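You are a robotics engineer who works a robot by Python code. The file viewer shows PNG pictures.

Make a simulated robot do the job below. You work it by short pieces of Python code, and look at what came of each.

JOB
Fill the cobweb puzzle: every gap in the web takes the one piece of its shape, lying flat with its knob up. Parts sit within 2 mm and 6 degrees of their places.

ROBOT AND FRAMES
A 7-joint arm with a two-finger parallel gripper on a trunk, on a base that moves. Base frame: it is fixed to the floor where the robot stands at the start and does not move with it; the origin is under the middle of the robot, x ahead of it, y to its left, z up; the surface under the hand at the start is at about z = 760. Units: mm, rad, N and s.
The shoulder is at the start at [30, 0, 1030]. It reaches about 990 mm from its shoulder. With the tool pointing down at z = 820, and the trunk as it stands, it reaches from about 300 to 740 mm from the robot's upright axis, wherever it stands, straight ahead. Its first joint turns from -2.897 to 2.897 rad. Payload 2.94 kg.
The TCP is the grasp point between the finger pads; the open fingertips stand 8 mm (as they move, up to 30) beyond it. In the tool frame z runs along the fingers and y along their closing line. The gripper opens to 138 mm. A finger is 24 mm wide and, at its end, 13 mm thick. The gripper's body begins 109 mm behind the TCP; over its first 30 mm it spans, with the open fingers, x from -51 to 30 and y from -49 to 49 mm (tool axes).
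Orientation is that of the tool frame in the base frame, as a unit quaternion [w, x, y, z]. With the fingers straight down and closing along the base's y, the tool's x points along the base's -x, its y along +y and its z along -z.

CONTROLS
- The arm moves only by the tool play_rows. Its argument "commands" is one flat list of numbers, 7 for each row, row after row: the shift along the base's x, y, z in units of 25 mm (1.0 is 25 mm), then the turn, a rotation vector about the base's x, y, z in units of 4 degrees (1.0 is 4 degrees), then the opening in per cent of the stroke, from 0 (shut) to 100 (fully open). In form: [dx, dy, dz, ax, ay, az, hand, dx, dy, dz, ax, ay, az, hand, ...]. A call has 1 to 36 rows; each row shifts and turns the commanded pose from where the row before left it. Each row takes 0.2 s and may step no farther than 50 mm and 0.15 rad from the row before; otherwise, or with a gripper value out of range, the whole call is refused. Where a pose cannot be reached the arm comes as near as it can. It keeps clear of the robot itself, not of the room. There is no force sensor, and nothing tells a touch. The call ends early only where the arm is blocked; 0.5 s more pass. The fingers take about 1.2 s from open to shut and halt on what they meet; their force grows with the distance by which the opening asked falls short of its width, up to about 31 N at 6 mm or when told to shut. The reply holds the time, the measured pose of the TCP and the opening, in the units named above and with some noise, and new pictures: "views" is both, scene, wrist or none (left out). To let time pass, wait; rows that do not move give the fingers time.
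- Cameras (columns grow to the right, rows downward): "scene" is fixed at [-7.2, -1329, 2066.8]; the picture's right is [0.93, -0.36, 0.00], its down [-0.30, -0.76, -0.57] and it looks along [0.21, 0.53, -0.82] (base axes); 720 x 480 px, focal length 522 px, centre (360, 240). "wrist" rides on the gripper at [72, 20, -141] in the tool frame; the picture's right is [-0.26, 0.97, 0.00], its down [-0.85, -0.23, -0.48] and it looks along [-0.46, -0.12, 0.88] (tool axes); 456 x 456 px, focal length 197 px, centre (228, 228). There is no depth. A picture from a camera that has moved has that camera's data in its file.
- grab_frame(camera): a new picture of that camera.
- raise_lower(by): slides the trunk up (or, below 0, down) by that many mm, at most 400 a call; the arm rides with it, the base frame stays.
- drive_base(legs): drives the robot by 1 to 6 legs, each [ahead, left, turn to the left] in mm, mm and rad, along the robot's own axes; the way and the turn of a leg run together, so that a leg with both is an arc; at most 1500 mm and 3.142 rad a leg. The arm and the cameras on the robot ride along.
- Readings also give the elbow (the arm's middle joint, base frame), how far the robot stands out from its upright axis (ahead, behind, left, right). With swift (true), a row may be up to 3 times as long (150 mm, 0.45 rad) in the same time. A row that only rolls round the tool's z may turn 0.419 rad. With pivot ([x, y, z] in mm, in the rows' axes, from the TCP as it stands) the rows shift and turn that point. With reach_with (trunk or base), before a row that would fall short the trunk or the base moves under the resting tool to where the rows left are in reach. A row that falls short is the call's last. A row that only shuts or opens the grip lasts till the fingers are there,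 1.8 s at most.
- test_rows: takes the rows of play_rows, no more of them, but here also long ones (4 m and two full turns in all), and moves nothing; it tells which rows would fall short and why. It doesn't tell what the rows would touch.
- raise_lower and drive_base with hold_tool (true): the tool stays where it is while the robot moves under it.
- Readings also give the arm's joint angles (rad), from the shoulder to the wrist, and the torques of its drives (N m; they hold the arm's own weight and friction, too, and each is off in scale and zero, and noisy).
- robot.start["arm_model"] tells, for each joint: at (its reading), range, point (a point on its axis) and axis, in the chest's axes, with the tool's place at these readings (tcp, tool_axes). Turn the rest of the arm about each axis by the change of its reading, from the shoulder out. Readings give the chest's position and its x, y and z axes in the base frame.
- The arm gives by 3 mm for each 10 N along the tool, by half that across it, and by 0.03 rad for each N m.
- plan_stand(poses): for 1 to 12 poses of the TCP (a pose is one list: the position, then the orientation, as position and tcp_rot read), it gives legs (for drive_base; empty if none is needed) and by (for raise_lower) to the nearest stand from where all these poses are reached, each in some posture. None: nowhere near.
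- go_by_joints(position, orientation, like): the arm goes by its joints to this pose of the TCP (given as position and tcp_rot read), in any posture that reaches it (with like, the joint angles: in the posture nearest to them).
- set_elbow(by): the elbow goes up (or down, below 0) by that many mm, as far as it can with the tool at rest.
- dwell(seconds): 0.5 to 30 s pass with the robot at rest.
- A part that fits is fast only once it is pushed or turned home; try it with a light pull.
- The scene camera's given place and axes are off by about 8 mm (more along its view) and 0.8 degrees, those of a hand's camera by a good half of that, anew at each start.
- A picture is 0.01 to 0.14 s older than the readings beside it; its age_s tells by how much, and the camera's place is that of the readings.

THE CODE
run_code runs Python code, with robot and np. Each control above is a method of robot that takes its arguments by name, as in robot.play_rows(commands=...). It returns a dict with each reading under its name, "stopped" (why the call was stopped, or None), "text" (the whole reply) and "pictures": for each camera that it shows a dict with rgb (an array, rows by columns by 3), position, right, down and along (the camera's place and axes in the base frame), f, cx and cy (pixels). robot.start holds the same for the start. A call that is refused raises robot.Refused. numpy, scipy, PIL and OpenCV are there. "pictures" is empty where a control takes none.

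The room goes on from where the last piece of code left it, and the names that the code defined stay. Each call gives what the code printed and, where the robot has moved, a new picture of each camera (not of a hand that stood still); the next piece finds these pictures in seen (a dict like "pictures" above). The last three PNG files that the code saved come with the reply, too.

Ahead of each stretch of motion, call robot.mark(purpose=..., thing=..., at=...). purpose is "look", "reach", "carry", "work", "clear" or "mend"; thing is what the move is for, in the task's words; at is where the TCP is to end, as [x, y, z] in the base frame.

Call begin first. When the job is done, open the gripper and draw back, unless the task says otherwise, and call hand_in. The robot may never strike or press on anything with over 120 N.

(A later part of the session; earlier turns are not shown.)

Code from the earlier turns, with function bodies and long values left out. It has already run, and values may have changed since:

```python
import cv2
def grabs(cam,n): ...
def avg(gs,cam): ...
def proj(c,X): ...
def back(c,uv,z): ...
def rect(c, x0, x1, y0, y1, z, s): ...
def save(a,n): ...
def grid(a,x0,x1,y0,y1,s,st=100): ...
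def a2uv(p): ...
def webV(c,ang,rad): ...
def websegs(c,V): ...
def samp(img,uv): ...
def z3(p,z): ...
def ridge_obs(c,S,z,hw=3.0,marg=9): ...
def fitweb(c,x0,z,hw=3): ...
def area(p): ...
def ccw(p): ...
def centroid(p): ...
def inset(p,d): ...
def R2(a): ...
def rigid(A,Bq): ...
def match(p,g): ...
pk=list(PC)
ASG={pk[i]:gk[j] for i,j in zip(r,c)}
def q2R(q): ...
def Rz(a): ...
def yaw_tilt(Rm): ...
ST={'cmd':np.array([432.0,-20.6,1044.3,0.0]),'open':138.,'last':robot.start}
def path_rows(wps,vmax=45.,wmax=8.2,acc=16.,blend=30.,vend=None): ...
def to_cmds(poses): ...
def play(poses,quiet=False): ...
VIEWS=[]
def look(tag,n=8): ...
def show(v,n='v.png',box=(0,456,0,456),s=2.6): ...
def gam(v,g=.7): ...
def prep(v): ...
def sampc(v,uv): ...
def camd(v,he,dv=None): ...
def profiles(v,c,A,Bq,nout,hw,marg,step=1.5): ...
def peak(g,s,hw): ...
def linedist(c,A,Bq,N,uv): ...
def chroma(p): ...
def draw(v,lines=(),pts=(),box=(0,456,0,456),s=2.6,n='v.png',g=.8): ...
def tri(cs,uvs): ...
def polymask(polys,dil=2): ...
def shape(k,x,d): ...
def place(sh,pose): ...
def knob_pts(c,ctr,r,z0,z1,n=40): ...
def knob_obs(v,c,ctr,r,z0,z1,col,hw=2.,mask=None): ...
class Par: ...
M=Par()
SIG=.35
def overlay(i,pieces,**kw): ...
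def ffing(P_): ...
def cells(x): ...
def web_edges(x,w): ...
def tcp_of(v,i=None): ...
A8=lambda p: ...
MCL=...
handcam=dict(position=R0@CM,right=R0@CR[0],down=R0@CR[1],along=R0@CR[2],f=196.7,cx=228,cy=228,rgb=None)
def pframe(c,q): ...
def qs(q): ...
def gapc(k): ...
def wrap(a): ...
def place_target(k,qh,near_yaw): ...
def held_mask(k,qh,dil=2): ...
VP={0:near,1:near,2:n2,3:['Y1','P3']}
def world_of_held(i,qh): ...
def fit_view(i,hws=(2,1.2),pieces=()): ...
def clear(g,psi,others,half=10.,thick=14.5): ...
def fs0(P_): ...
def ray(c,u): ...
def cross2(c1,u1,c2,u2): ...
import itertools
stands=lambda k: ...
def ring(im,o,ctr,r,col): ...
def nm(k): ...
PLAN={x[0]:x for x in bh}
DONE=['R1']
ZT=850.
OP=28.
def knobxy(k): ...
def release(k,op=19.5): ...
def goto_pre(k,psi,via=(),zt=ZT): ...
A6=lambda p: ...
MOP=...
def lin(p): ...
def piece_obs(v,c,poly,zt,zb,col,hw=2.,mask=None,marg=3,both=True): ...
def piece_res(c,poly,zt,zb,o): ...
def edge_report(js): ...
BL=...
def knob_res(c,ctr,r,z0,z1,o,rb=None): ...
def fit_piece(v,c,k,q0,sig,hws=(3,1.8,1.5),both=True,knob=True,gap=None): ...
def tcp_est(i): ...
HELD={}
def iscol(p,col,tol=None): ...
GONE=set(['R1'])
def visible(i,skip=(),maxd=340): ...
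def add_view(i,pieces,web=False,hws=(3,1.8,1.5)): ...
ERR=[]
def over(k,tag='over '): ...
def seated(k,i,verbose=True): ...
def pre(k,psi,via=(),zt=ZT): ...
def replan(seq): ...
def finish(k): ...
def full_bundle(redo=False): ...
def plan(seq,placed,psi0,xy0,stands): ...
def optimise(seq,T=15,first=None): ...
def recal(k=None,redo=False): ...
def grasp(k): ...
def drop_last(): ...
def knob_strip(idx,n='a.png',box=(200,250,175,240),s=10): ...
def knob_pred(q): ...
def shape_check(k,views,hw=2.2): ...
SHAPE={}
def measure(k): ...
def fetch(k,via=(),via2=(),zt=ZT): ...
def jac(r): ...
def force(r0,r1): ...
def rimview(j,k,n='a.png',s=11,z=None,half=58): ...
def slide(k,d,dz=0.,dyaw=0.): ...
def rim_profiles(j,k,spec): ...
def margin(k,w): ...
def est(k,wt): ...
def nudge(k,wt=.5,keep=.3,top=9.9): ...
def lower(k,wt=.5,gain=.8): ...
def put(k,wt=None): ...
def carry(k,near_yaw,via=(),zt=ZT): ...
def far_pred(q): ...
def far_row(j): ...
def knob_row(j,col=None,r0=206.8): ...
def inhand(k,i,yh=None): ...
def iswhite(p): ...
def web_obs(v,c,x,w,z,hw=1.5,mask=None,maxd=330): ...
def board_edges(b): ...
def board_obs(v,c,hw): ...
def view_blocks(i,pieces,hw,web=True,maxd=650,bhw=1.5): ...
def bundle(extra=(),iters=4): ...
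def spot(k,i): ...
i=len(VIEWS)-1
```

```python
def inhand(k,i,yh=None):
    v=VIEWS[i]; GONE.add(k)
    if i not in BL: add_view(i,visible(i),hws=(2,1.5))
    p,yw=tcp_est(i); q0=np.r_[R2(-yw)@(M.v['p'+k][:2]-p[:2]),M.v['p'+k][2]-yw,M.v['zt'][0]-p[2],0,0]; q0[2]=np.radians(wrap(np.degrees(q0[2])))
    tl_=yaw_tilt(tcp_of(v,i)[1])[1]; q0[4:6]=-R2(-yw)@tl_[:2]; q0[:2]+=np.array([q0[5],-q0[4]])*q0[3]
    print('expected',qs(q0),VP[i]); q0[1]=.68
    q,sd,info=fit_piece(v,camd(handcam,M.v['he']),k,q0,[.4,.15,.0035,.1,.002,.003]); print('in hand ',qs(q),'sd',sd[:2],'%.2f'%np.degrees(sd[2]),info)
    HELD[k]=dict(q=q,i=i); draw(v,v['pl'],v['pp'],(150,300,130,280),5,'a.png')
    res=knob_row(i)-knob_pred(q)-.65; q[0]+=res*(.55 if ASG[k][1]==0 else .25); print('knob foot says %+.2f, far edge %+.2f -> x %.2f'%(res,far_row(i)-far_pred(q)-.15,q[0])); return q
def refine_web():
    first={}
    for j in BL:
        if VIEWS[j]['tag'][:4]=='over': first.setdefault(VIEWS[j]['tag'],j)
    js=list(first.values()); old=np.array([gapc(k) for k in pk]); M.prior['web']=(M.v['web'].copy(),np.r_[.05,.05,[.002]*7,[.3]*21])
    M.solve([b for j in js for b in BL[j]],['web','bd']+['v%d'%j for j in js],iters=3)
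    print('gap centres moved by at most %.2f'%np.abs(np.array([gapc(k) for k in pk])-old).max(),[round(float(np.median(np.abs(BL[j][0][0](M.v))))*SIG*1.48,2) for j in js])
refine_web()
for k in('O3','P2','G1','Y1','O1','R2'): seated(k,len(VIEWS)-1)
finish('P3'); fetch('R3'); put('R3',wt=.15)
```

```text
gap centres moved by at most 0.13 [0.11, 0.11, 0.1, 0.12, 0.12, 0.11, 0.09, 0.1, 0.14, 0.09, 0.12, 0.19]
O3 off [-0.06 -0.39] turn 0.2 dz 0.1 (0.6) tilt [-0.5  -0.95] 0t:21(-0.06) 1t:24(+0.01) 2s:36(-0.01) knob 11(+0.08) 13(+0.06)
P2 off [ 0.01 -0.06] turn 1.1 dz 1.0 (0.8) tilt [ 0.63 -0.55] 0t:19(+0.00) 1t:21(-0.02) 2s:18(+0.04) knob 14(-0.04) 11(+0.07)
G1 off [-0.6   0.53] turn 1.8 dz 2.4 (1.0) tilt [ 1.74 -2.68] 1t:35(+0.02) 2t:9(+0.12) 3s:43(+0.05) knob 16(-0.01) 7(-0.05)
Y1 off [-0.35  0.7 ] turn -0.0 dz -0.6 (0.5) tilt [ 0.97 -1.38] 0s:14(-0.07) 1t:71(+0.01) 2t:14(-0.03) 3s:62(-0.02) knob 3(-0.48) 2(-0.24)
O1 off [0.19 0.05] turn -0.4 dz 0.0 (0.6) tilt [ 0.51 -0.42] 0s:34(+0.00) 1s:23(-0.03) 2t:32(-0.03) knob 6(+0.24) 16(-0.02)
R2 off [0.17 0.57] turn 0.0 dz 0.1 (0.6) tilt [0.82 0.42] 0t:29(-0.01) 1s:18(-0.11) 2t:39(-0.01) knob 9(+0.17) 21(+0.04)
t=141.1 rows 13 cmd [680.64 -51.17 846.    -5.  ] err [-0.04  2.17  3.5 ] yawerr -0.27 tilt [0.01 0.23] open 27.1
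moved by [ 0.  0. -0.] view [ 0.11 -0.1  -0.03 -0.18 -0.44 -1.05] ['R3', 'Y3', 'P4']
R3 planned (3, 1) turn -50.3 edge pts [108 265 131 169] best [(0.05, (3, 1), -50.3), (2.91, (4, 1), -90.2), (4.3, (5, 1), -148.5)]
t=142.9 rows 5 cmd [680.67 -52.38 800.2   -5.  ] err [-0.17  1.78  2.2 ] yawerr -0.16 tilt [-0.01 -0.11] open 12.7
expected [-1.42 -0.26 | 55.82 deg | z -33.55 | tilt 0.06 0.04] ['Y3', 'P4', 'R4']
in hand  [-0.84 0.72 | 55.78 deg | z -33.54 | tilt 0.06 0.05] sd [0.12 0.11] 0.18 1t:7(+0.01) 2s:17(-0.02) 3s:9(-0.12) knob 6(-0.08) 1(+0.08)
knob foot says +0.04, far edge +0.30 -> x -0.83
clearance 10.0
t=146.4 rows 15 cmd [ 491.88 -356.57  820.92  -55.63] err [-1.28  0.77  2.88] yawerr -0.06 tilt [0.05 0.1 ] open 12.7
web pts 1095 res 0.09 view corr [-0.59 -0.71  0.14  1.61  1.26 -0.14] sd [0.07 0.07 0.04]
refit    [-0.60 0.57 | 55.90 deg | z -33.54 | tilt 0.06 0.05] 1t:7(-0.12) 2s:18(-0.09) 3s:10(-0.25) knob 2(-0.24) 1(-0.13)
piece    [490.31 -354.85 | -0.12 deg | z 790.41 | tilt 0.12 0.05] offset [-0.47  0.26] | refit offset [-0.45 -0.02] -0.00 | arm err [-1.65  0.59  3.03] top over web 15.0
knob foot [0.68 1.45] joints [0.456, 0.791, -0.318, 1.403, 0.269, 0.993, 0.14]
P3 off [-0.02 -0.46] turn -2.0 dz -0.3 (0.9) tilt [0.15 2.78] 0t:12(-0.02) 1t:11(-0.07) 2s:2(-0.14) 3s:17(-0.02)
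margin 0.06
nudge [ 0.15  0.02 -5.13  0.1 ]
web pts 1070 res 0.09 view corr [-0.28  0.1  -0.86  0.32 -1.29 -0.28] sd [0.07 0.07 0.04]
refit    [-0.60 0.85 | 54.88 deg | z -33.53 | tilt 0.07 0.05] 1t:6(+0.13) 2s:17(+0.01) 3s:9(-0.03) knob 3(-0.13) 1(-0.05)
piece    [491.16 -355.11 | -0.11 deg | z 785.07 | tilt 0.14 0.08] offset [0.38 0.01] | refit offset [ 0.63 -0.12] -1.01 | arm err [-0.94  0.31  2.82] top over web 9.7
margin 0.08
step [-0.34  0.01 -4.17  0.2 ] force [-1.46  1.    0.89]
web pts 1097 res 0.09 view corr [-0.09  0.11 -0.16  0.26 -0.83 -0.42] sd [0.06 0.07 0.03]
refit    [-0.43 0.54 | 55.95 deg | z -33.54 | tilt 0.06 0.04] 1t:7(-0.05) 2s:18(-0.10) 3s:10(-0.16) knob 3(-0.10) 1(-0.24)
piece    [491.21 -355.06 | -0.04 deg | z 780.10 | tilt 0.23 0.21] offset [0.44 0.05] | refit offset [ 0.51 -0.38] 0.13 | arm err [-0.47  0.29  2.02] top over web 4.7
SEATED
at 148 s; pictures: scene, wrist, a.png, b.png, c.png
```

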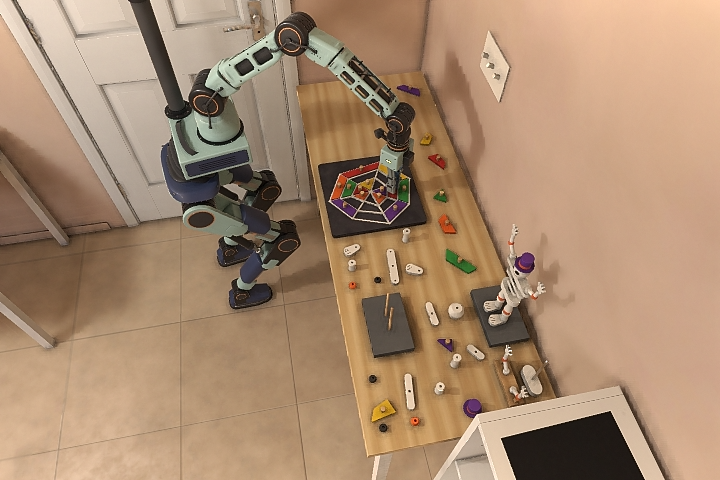

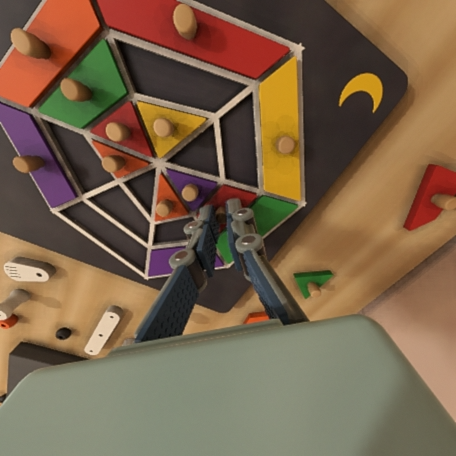

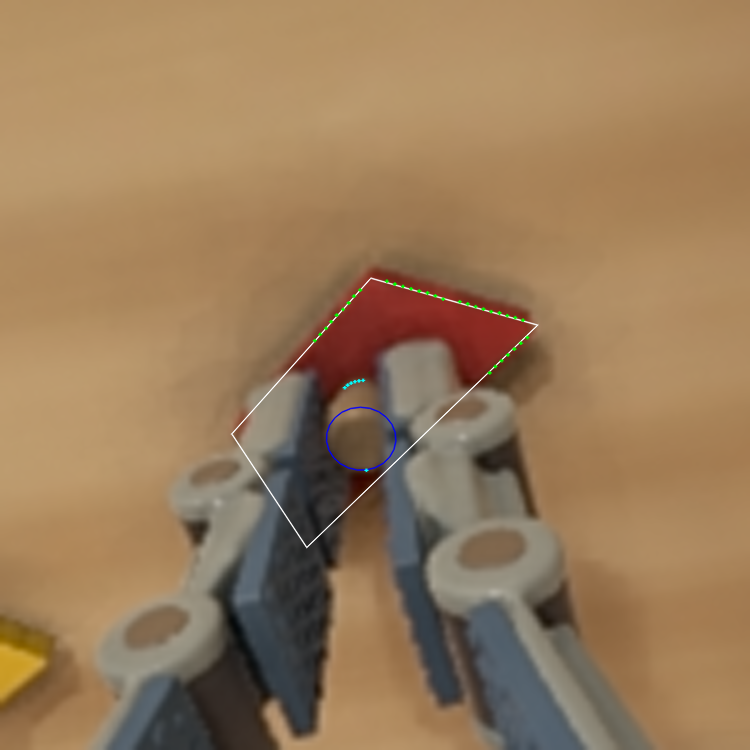

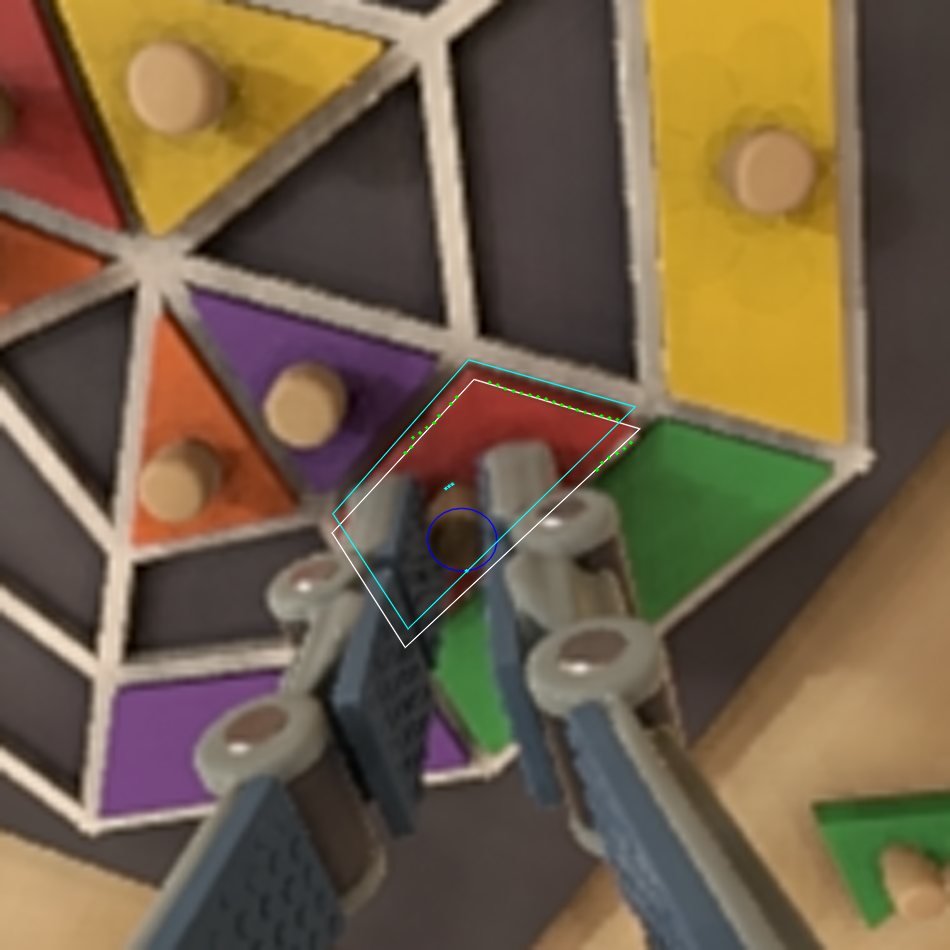

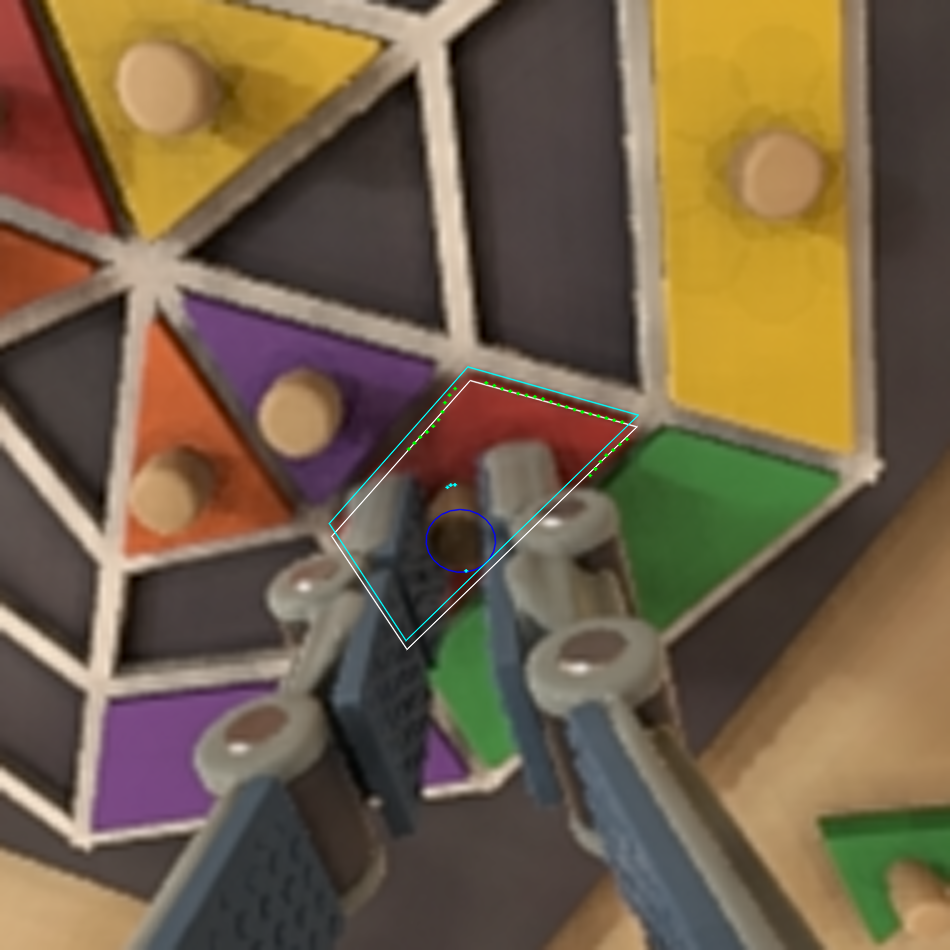

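```python
finish('R3'); c0=ST['cmd'].copy(); robot.mark(purpose='clear',thing=nm('R3'),at=[float(c0[0]),float(c0[1]),856.])
r0=play(path_rows([(c0[0],c0[1],856,c0[3],OP)])); 
v=look('up R3',8); v['mask']=MOP; v['filled']=[ASG[d] for d in DONE]; i=len(VIEWS)-1; add_view(i,[],web=True,hws=(1.5,1.5,1.2)); print(M.v['v%d'%i],tcp_est(i)[0]-ST['cmd'][:3]); e0=tcp_est(i)[0]-ST['cmd'][:3]
xy=knobxy('R4'); robot.mark(purpose='reach',thing=nm('R4'),at=[float(xy[0]),float(xy[1]),801.])
r=robot.drive_base(legs=[[60,0,0]]); print(r['text']); print(r0['robot x, y, heading'],r0['position']); ST['last']=r
v=look('after drive',8); v['mask']=MOP; v['filled']=[ASG[d] for d in DONE]; i=len(VIEWS)-1
M.add('v%d'%i,np.zeros(6),[5,5,2,2,2,8]); add_view(i,[],web=True,hws=(1.5,1.5,1.5,1.2)); print(M.v['v%d'%i],[len(b[0](M.v)) for b in BL[i]],tcp_est(i),tcp_of(v)[0])
overlay(i,[],n='a.png',box=(0,456,0,340),s=2.6);
```

```text
t=150.7 rows 3 cmd [ 491.69 -356.54  856.    -55.33] err [-0.69 -1.26  3.1 ] yawerr -0.11 tilt [ 0.05 -0.15] open 28.0
[ 0.04 -0.25  0.12  0.18 -0.66  0.72] [-1.19  0.05  3.56]
clock: 151.8
position: [549.5, -356.5, 858.3]
tcp_rot: [0.001, 0.465, 0.885, 0.001]
opening: 27.7
joint angles: [0.452, 0.74, -0.326, 1.382, 0.251, 1.058, 0.147]
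joint torques: [-0.23, -18.34, -2.88, -7.41, 0.0, -0.02, 0.13]
elbow: [326.9, -126.3, 1271.4]
trunk travel left (down, up): [-250.0, 204.0]
robot x, y, heading: [57.9, -0.6, 0.0]
stands out: [547.0, 283.0, 283.0, 408.0]
chest position: [58.2, 0.4, 1029.6]
chest axes: [[1.0, 0.0, -0.0001], [0.0, 1.0, 0.0], [0.0001, 0.0, 1.0]]
[-3.2, -2.4, 0.003] [491.0, -357.8, 859.1]
[-0.44 -1.08  0.31  0.78 -0.25  0.02] [951, 49] (array([ 549.06, -356.66,  859.53]), np.float64(-0.9726379219477935)) [ 549.46 -355.69  859.28]
at 152 s; pictures: scene, wrist, a.png
```

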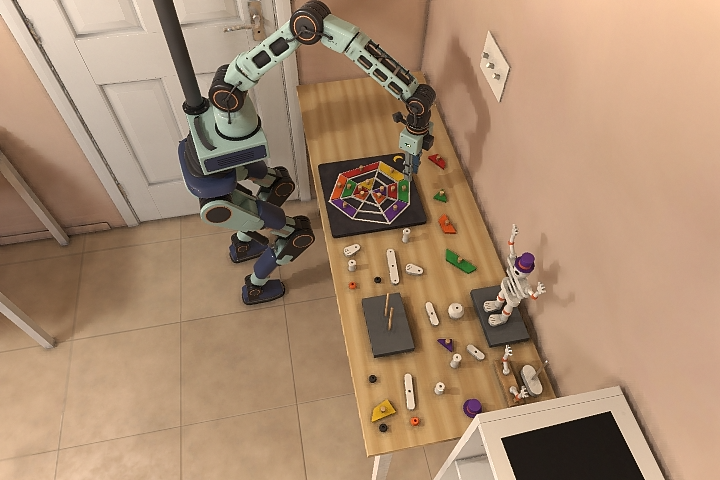

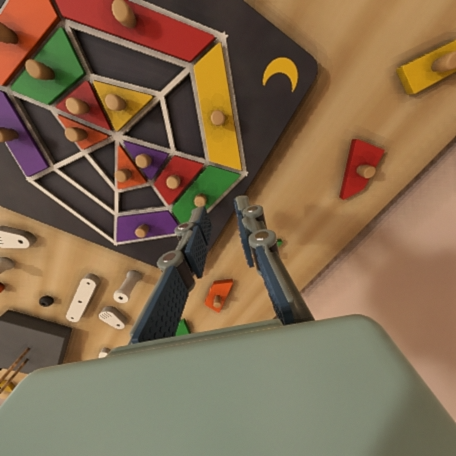

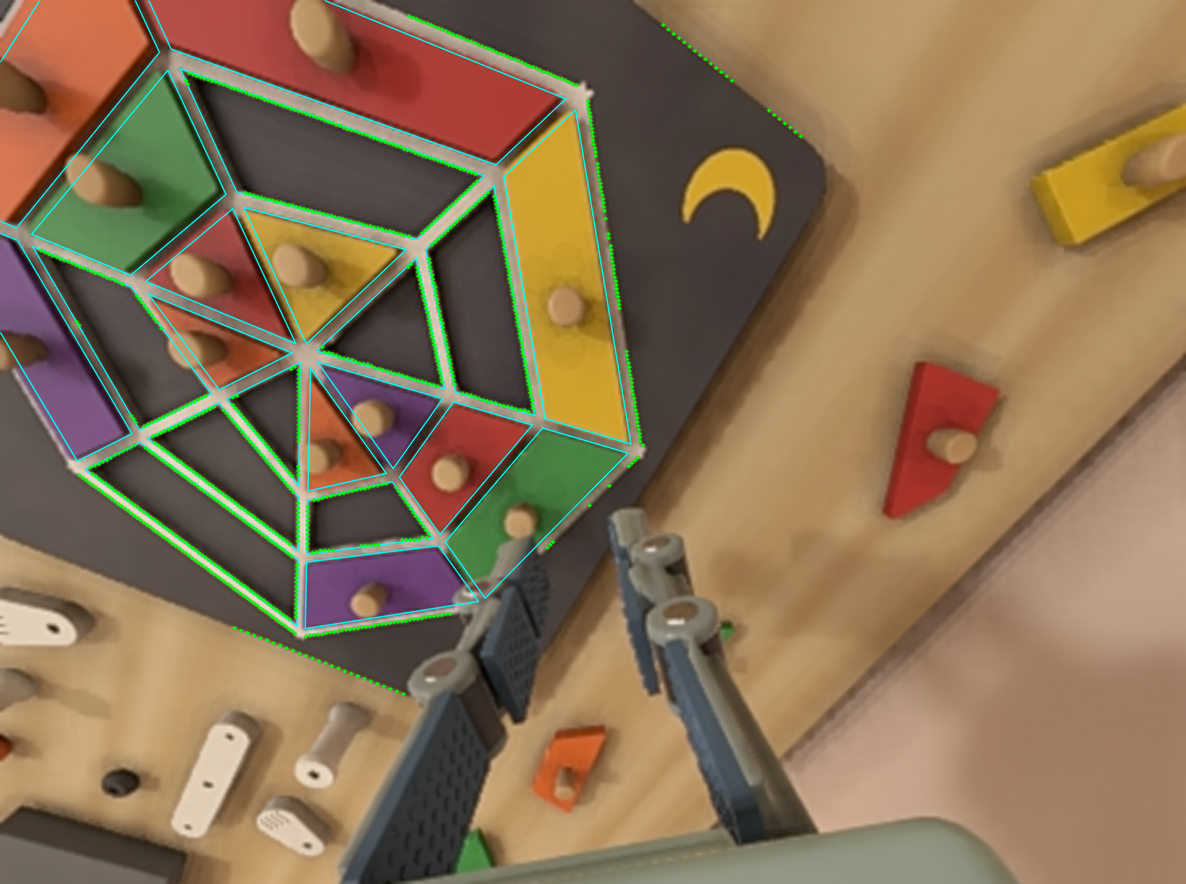

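```python
ST['cmd']=ST['cmd']+[58.0,1.0,-.4,0]
for k in('G1','R3','P3','Y1'): seated(k,len(VIEWS)-1)
for k in('R4','Y3'): spot(k,len(VIEWS)-1)
stands=lambda k:(0,-520) if k in('O4','G4','P5','Y4') else (58,0)
seq=['R4','G3','P4','Y3','G4','P5','Y4','O4']
best=min((plan(list(p)+list(q),[ASG[d] for d in DONE],ST['cmd'][3],ST['cmd'][:2],stands)+(p+q,) for p in itertools.permutations(seq[:4]) for q in itertools.permutations(seq[4:]) if p[0]=='R4'),key=lambda t:t[0])
print(best); PLAN.update({x[0]:x for x in best[1]}); seq=list(best[2])
for k in seq[:4]:
    d=np.r_[knobxy(k),800]-ST['cmd'][:3]; print(k,robot.test_rows(commands=[*(d/25),0,0,(PLAN[k][1]-ST['cmd'][3])/4,20])['text'])
```

```text
G1 off [-0.   -0.02] turn -0.4 dz -0.5 (0.8) tilt [-1.    0.42] 0t:8(-0.03) 1t:26(-0.09) 2s:17(-0.02) 3t:35(-0.00) knob 15(+0.13) 8(-0.02)
R3 off [ 0.13 -0.84] turn -0.1 dz -1.5 (0.7) tilt [-0.    0.41] 0t:13(-0.02) 1t:31(-0.06) 2s:16(-0.15) 3t:20(+0.05) knob 18(+0.27) 21(-0.07)
P3 off [-0.36 -0.64] turn -0.9 dz 0.3 (0.9) tilt [-2.17  1.14] 0t:12(-0.04) 1t:29(-0.01) 2s:7(+0.02) 3s:31(-0.10) knob 13(+0.33) 11(+0.06)
Y1 off [-0.61  0.05] turn -0.2 dz 0.8 (0.2) tilt [0.27 0.54] 0t:18(-0.05) 1t:82(+0.03) 2t:19(-0.04) 3t:59(+0.07) knob 9(+0.10) 31(-0.60)
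R4 [693.56 -275.96 | -40.38 deg | z 768.20 | tilt 0.00 -0.00] [ 0.27 -0.21  0.01] 0t:17(+0.03) 1s:37(+0.15) 2t:12(-0.03) 3t:16(+0.10) knob 18(-0.15) 4(+0.19)
R4 planned (5, 1) turn 40.4 edge pts [17 37 12 15] best [(0.29, (5, 1), 40.3), (3.82, (2, 1), -172.4), (6.38, (4, 1), 98.8)]
Y3 [700.60 -171.39 | -162.34 deg | z 768.20 | tilt 0.00 -0.00] [ 0.06 -0.18  0.01] 1s:32(-0.05) 2s:15(+0.04) 3t:11(-0.05) knob 9(-0.16)
Y3 planned (4, 1) turn 162.3 edge pts [ 0 32 15  7] best [(0.15, (4, 1), 162.4), (4.63, (6, 1), 75.3), (6.24, (5, 1), 103.8)]
(np.float64(231.5102645915454), [('R4', -80, -40.0, 16.3), ('G3', -42, 116.0, 6.4), ('P4', 53, -76.0, 10.1), ('Y3', -78, 84.0, 10.8), ('G4', 85, -64.0, 7.4), ('P5', -2, 152.0, 3.8), ('Y4', 61, 0.0, 14.6), ('O4', -2, 24.0, 16.4)], ('R4', 'G3', 'P4', 'Y3', 'G4', 'P5', 'Y4', 'O4'))
R4 every row is in reach
G3 every row is in reach
P4 every row is in reach
Y3 every row is in reach
at 152 s; pictures: scene, wrist
```

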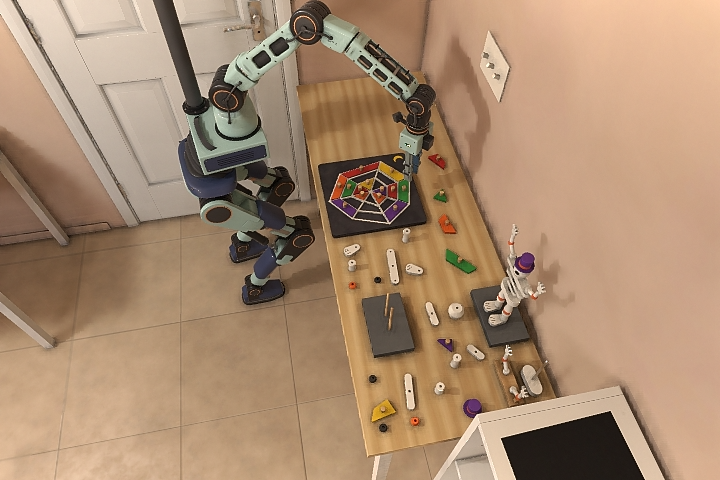

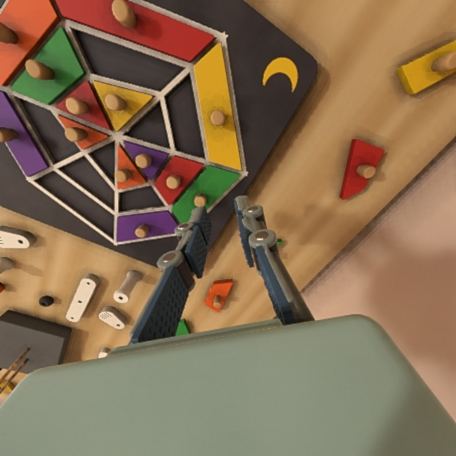

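```python
pre('R4',PLAN['R4'][1]); print(tcp_est(len(VIEWS)-1)[0]-ST['cmd'][:3])
Sn=avg(grabs('scene',2),'scene'); save(cv2.resize(Sn['rgb'][20:200,380:530],None,fx=5,fy=5,interpolation=cv2.INTER_CUBIC),'s.png')
```

```text
t=153.6 rows 7 cmd [ 693.56 -275.96  846.    -80.  ] err [1.14 0.66 4.4 ] yawerr -0.18 tilt [-0.25  0.06] open 27.7
moved by [-0.19 -0.11 -0.  ] view [ 0.35  0.31 -0.35  1.79 -2.26  0.02] ['Y3', 'R4', 'G3']
R4 planned (5, 1) turn 40.5 edge pts [35 52  5 28] best [(0.26, (5, 1), 40.3), (3.72, (2, 1), -172.4), (6.2, (4, 1), 98.8)]
[-0.02  1.75  5.5 ]
at 154 s; pictures: scene, wrist, p.png, s.png
```

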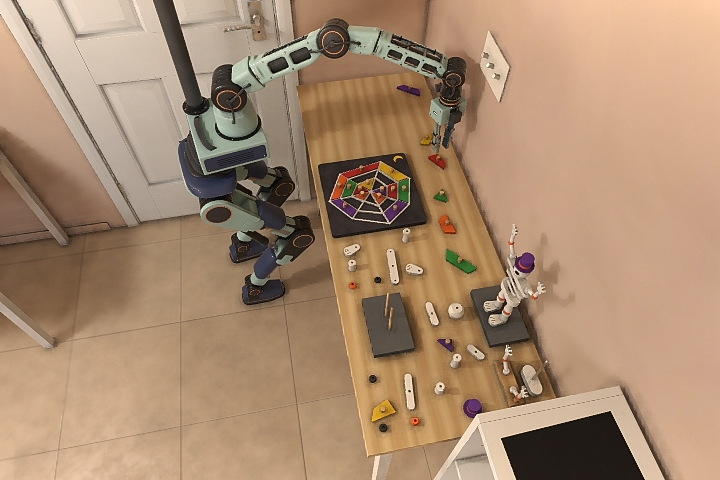

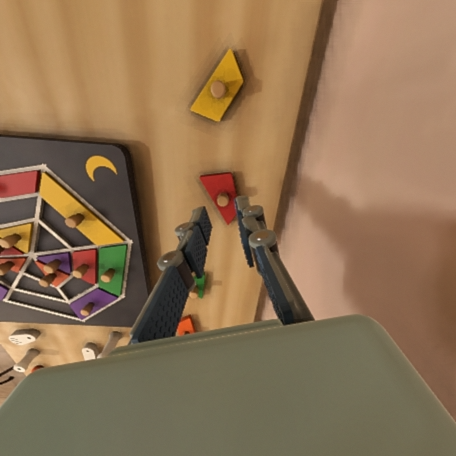

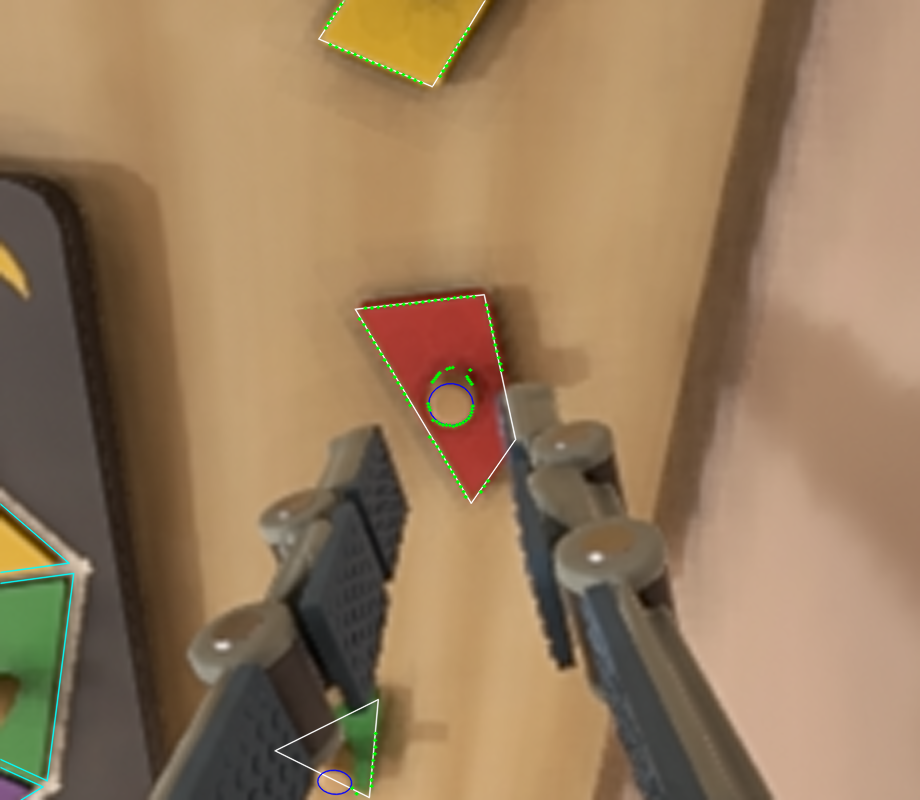

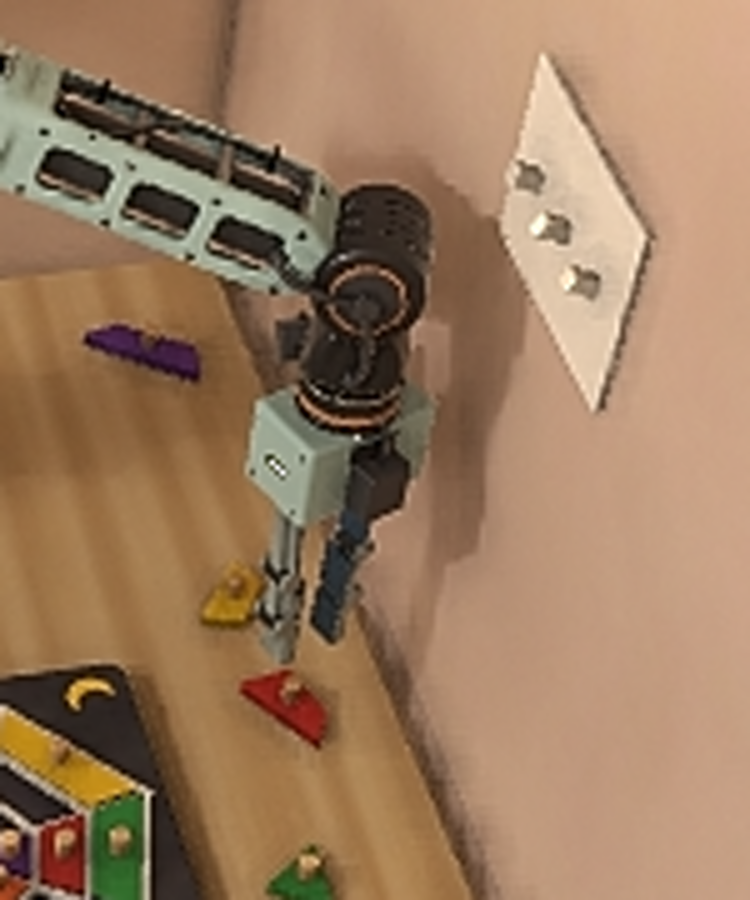

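```python
ST['cmd']=ST['cmd']+[.3,.8,3.7,0]; VIEWS[-1]['cmd']=ST['cmd'].copy(); ERR0=len(ERR); ERR.append(('over x',None,np.array([-1.,0,1.])))
def grasp(k):
    i0=len(VIEWS)-1; c0=ST['cmd'].copy(); p,_=tcp_est(i0); e=np.clip((p-c0[:3])[:2],-2.5,2.5)*.55
    xy=M.v['p'+k][:2]-R2(np.radians(c0[3]))@np.array([0,.68])-e; zg=M.v['zt'][0]+33.-np.clip(.6*(p[2]-c0[2])+.5,0,3)
    robot.mark(purpose='reach',thing=nm(k),at=[float(xy[0]),float(xy[1]),float(zg)])
    rows=list(path_rows([(*xy,822,c0[3],OP),(*xy,zg,c0[3],OP)],vend=9)); rows.append(np.r_[xy,zg,c0[3],0])
    r=play(rows); v=look('held '+k,8); v['mask']=MCL; v['filled']=[ASG[d] for d in DONE]
    assert 10.5<r['opening']<14.5
    return inhand(k,len(VIEWS)-1)
def haul(k,via2=(),zt=ZT):
    assert SHAPE[k]; grasp(k); carry(k,PLAN[k][2],via2,zt)
    print('knob foot',np.array([knob_row(j,k[0]) for j in(HELD[k]['i'],len(VIEWS)-1)])-knob_pred(HELD[k]['q']),'joints',ST['last']['joint angles'])
haul('R4'); put('R4',wt=.15)
```

```text
t=155.5 rows 5 cmd [ 692.88 -276.71  799.62  -80.  ] err [ 0.02 -0.69  0.48] yawerr -0.02 tilt [-0.25  0.06] open 13.0
expected [-0.83 0.87 | 39.65 deg | z -31.77 | tilt 0.20 0.44] ['Y3']
in hand  [-1.13 0.50 | 39.79 deg | z -31.77 | tilt 0.19 0.44] sd [0.12 0.09] 0.18 0s:22(+0.09) 1t:10(-0.02) 3t:6(-0.17) knob 5(+0.07) 1(+0.93)
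knob foot says +0.07, far edge +2.26 -> x -1.11
clearance 16.0
t=158.8 rows 14 cmd [ 399.39 -392.74  819.15  -39.64] err [ 1.11 -1.96 -0.15] yawerr -0.49 tilt [-0.15 -0.07] open 13.0
web pts 669 res 0.09 view corr [ 1.54 -1.59 -0.    0.99 -1.22  2.66] sd [0.09 0.08 0.03]
refit    [-1.49 0.68 | 40.05 deg | z -31.78 | tilt 0.19 0.41] 0s:22(-0.07) 1t:10(-0.06) 3t:6(-0.11) knob 5(-0.07) 1(-0.09)
piece    [398.55 -393.47 | -0.48 deg | z 787.49 | tilt 0.16 0.11] offset [ 0.7  -1.82] | refit offset [ 0.54 -1.43] -0.22 | arm err [-0.38 -1.67  0.12] top over web 12.1
knob foot [0.7  0.24] joints [0.698, 0.597, -0.265, 1.763, 0.204, 0.803, -0.363]
margin -0.93
nudge [-0.61  1.32 -2.2   0.44]
web pts 650 res 0.08 view corr [ 0.99 -0.81 -0.09 -0.76  0.29 -1.06] sd [0.08 0.08 0.03]
refit    [-1.77 0.56 | 40.01 deg | z -31.77 | tilt 0.19 0.42] 0s:22(+0.07) 1t:10(-0.00) 3t:6(-0.00) knob 6(-0.31) 1(+0.49)
piece    [397.71 -392.98 | 0.01 deg | z 785.10 | tilt 0.17 0.11] offset [-0.14 -1.33] | refit offset [-0.61 -0.86] 0.23 | arm err [-0.58 -2.5  -0.08] top over web 9.7
margin -0.62
nudge [ 0.21  1.26 -0.11 -0.04]
web pts 668 res 0.10 view corr [ 0.02 -1.37 -0.54  0.59  1.65  0.01] sd [0.08 0.08 0.03]
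refit    [-1.67 0.59 | 39.76 deg | z -31.78 | tilt 0.20 0.41] 0s:22(+0.10) 1t:10(-0.09) 3t:6(-0.09) knob 5(-0.25) 1(+0.50)
piece    [397.87 -391.79 | 0.01 deg | z 784.87 | tilt 0.15 0.10] offset [ 0.02 -0.13] | refit offset [-0.35  0.3 ] -0.02 | arm err [-0.64 -2.56 -0.19] top over web 9.5
margin 0.53
step [ 0.03  0.06 -6.98 -0.01] force [-0.4  -1.3   2.32]
web pts 676 res 0.09 view corr [ 0.65  0.02 -0.04  0.57  0.56  0.05] sd [0.08 0.08 0.03]
refit    [-1.06 0.54 | 39.88 deg | z -31.78 | tilt 0.20 0.43] 0s:22(-0.10) 1t:10(-0.08) 3t:6(-0.06) knob 5(+0.32) 1(-0.58)
piece    [397.78 -391.55 | -0.03 deg | z 779.20 | tilt 0.11 0.12] offset [-0.07  0.1 ] | refit offset [-0.01  0.1 ] 0.06 | arm err [-0.75 -2.36  1.11] top over web 3.8
SEATED
at 162 s; pictures: scene, wrist, a.png, b.png, c.png
```

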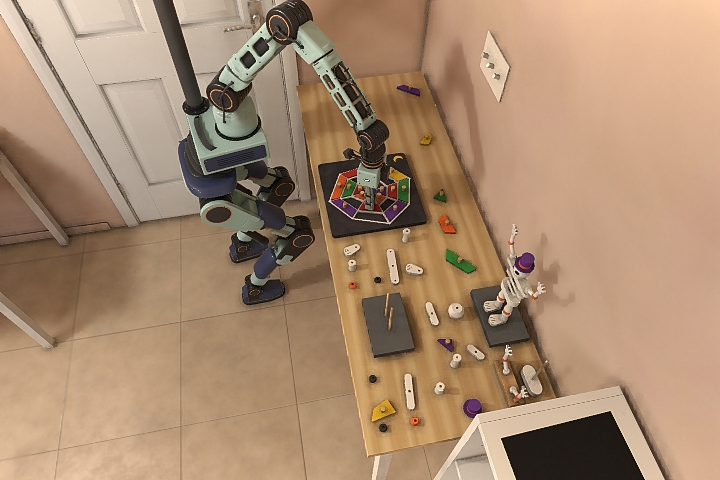

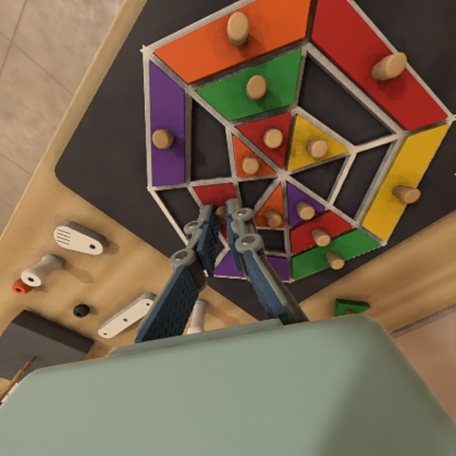

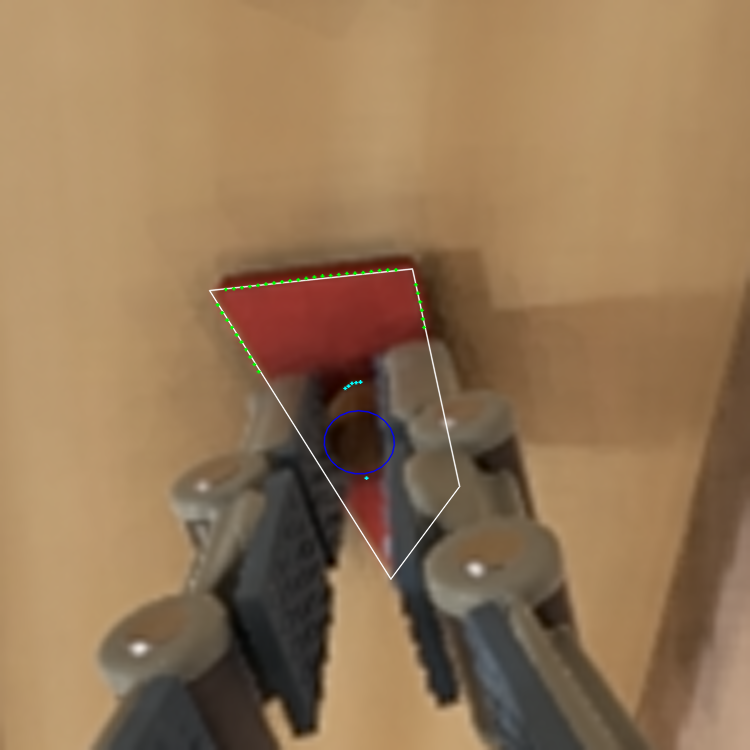

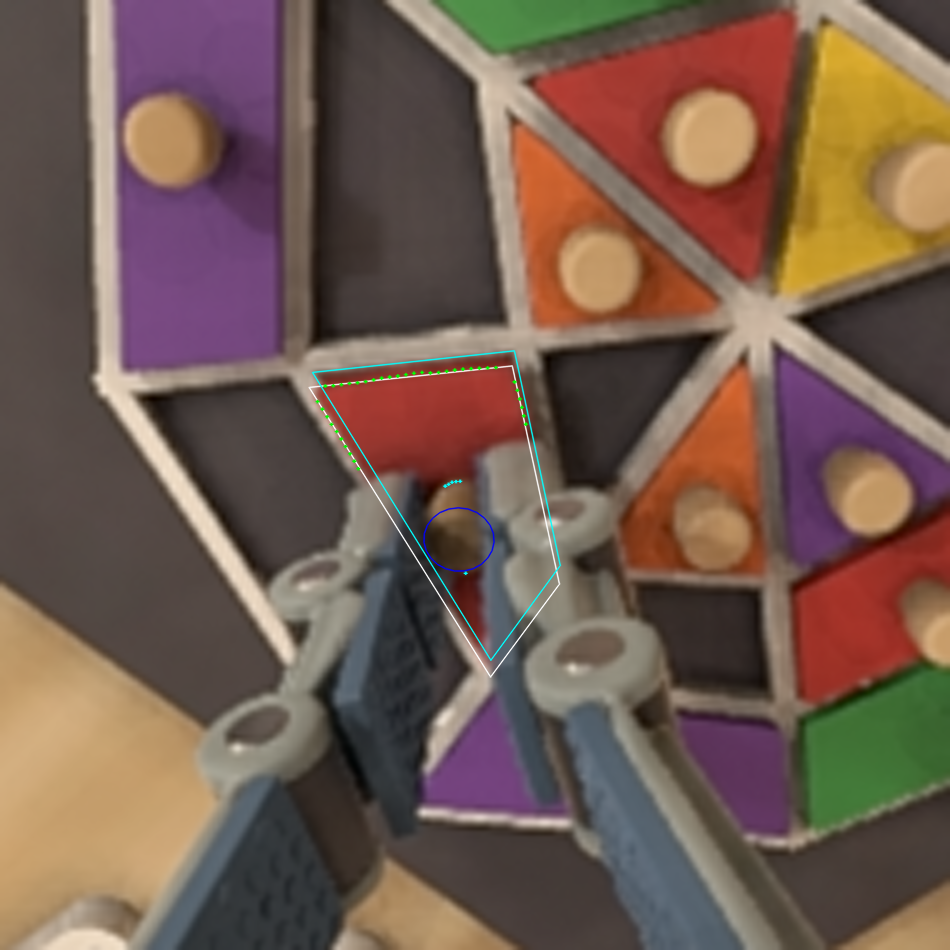

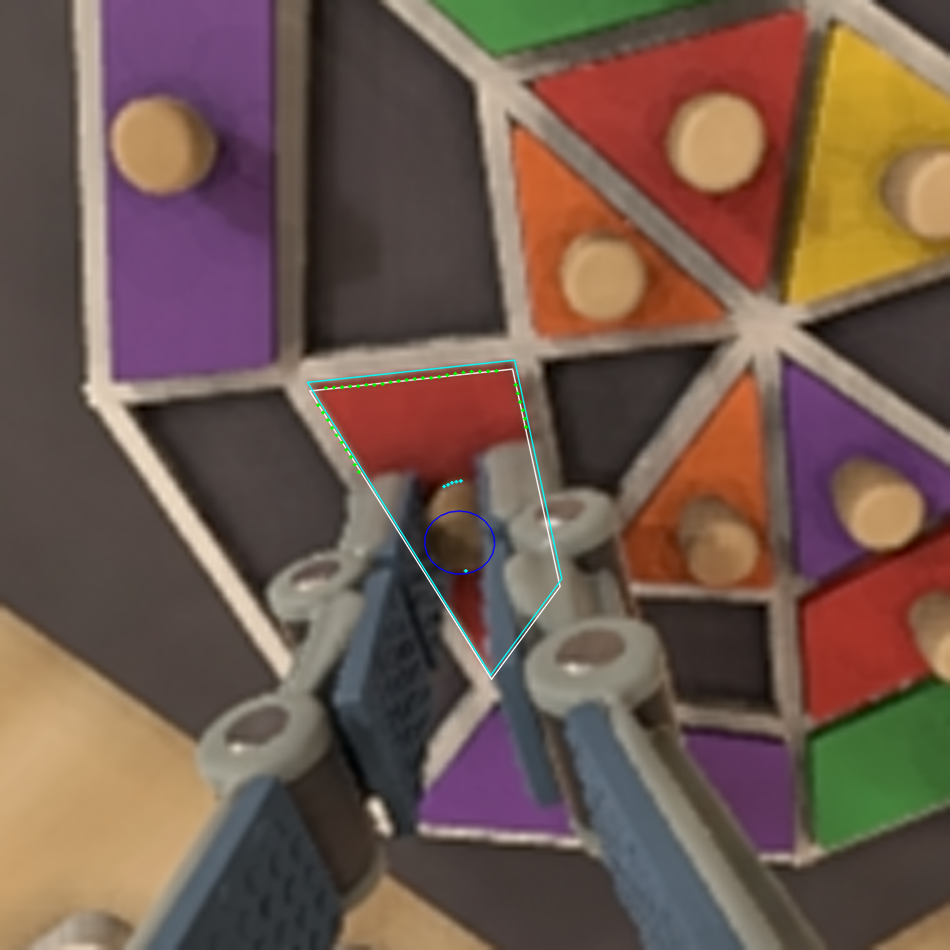

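```python
nudge.__defaults__=(.5,.1,9.9)
print([(p,round(clear((2,0),p,[ASG[d] for d in DONE]+[ASG['R4']],half=9.75),1)) for p in range(108,134,3)])
PLAN['G3']=('G3',-38.5,119.,0)
finish('R4'); pre('G3',PLAN['G3'][1])
d=np.r_[gapc('G3'),812]-ST['cmd'][:3]; print(robot.test_rows(commands=[*(d/25),0,0,157.5/4,0])['text'])
```

```text
[(108, np.float64(3.2)), (111, np.float64(4.5)), (114, np.float64(5.7)), (117, np.float64(6.8)), (120, np.float64(7.8)), (123, np.float64(7.9)), (126, np.float64(7.0)), (129, np.float64(6.1)), (132, np.float64(5.2))]
t=164.5 rows 9 cmd [ 633.15 -421.54  846.    -38.5 ] err [-1.95 -1.06  0.8 ] yawerr -0.14 tilt [0.04 0.11] open 27.3
moved by [ 0.18  1.05 -0.02] view [ 0.19 -0.11 -0.01 -0.17 -0.88  0.26] ['G3', 'O4']
G3 planned (2, 0) turn 157.6 edge pts [22 16 24] best [(0.36, (2, 0), 157.7), (5.0, (2, 0), -81.7), (5.95, (5, 0), 12.1)]
every row is in reach
at 165 s; pictures: scene, wrist, p.png
```

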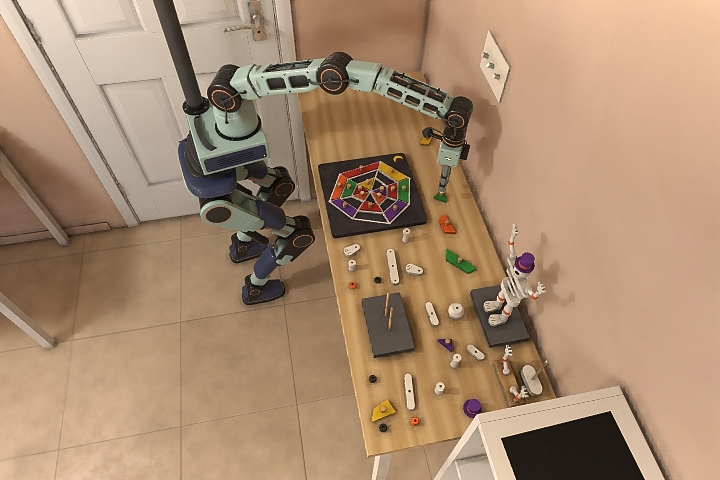

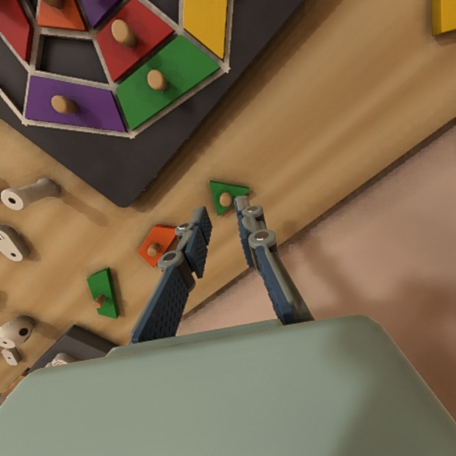

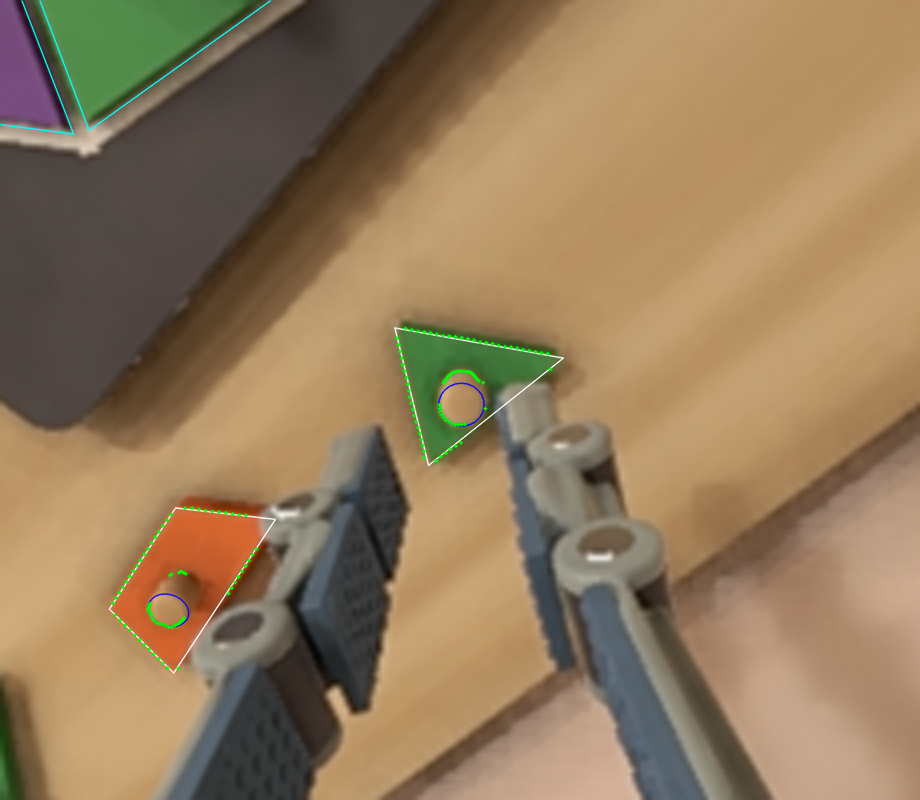

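```python
haul('G3')
```

```text
t=166.4 rows 5 cmd [ 634.12 -420.5   800.1   -38.5 ] err [-1.02 -1.7   0.2 ] yawerr -0.29 tilt [ 0.11 -0.04] open 12.8
expected [-1.10 1.42 | -118.73 deg | z -32.53 | tilt -0.31 0.03] ['O4']
in hand  [-1.48 0.57 | -118.61 deg | z -32.52 | tilt -0.32 0.04] sd [0.17 0.12] 0.19 0t:4(+0.26) 1t:1(+1.03) 2s:17(+0.13)
knob foot says +0.40, far edge +2.99 -> x -1.26
clearance 7.4
t=171.9 rows 26 cmd [ 456.24 -309.98  819.9   118.76] err [ 0.16 -2.42 -0.1 ] yawerr -0.20 tilt [0.27 0.24] open 12.8
web pts 758 res 0.11 view corr [ 0.14 -0.86 -0.76  1.72 -1.6   0.68] sd [0.08 0.09 0.04]
refit    [-0.81 0.57 | -118.49 deg | z -32.52 | tilt -0.32 0.05] 0t:4(-0.08) 2s:17(-0.00) knob 3(-0.08)
piece    [456.92 -312.43 | -0.26 deg | z 787.24 | tilt 0.41 -0.18] offset [1.23 0.61] | refit offset [1.02 1.01] -0.14 | arm err [ 0.65 -1.24 -0.15] top over web 11.9
knob foot [0.83 0.77] joints [0.953, 0.567, 0.318, 1.833, -0.237, 0.784, -2.581]
at 172 s; pictures: scene, wrist, a.png, b.png
```

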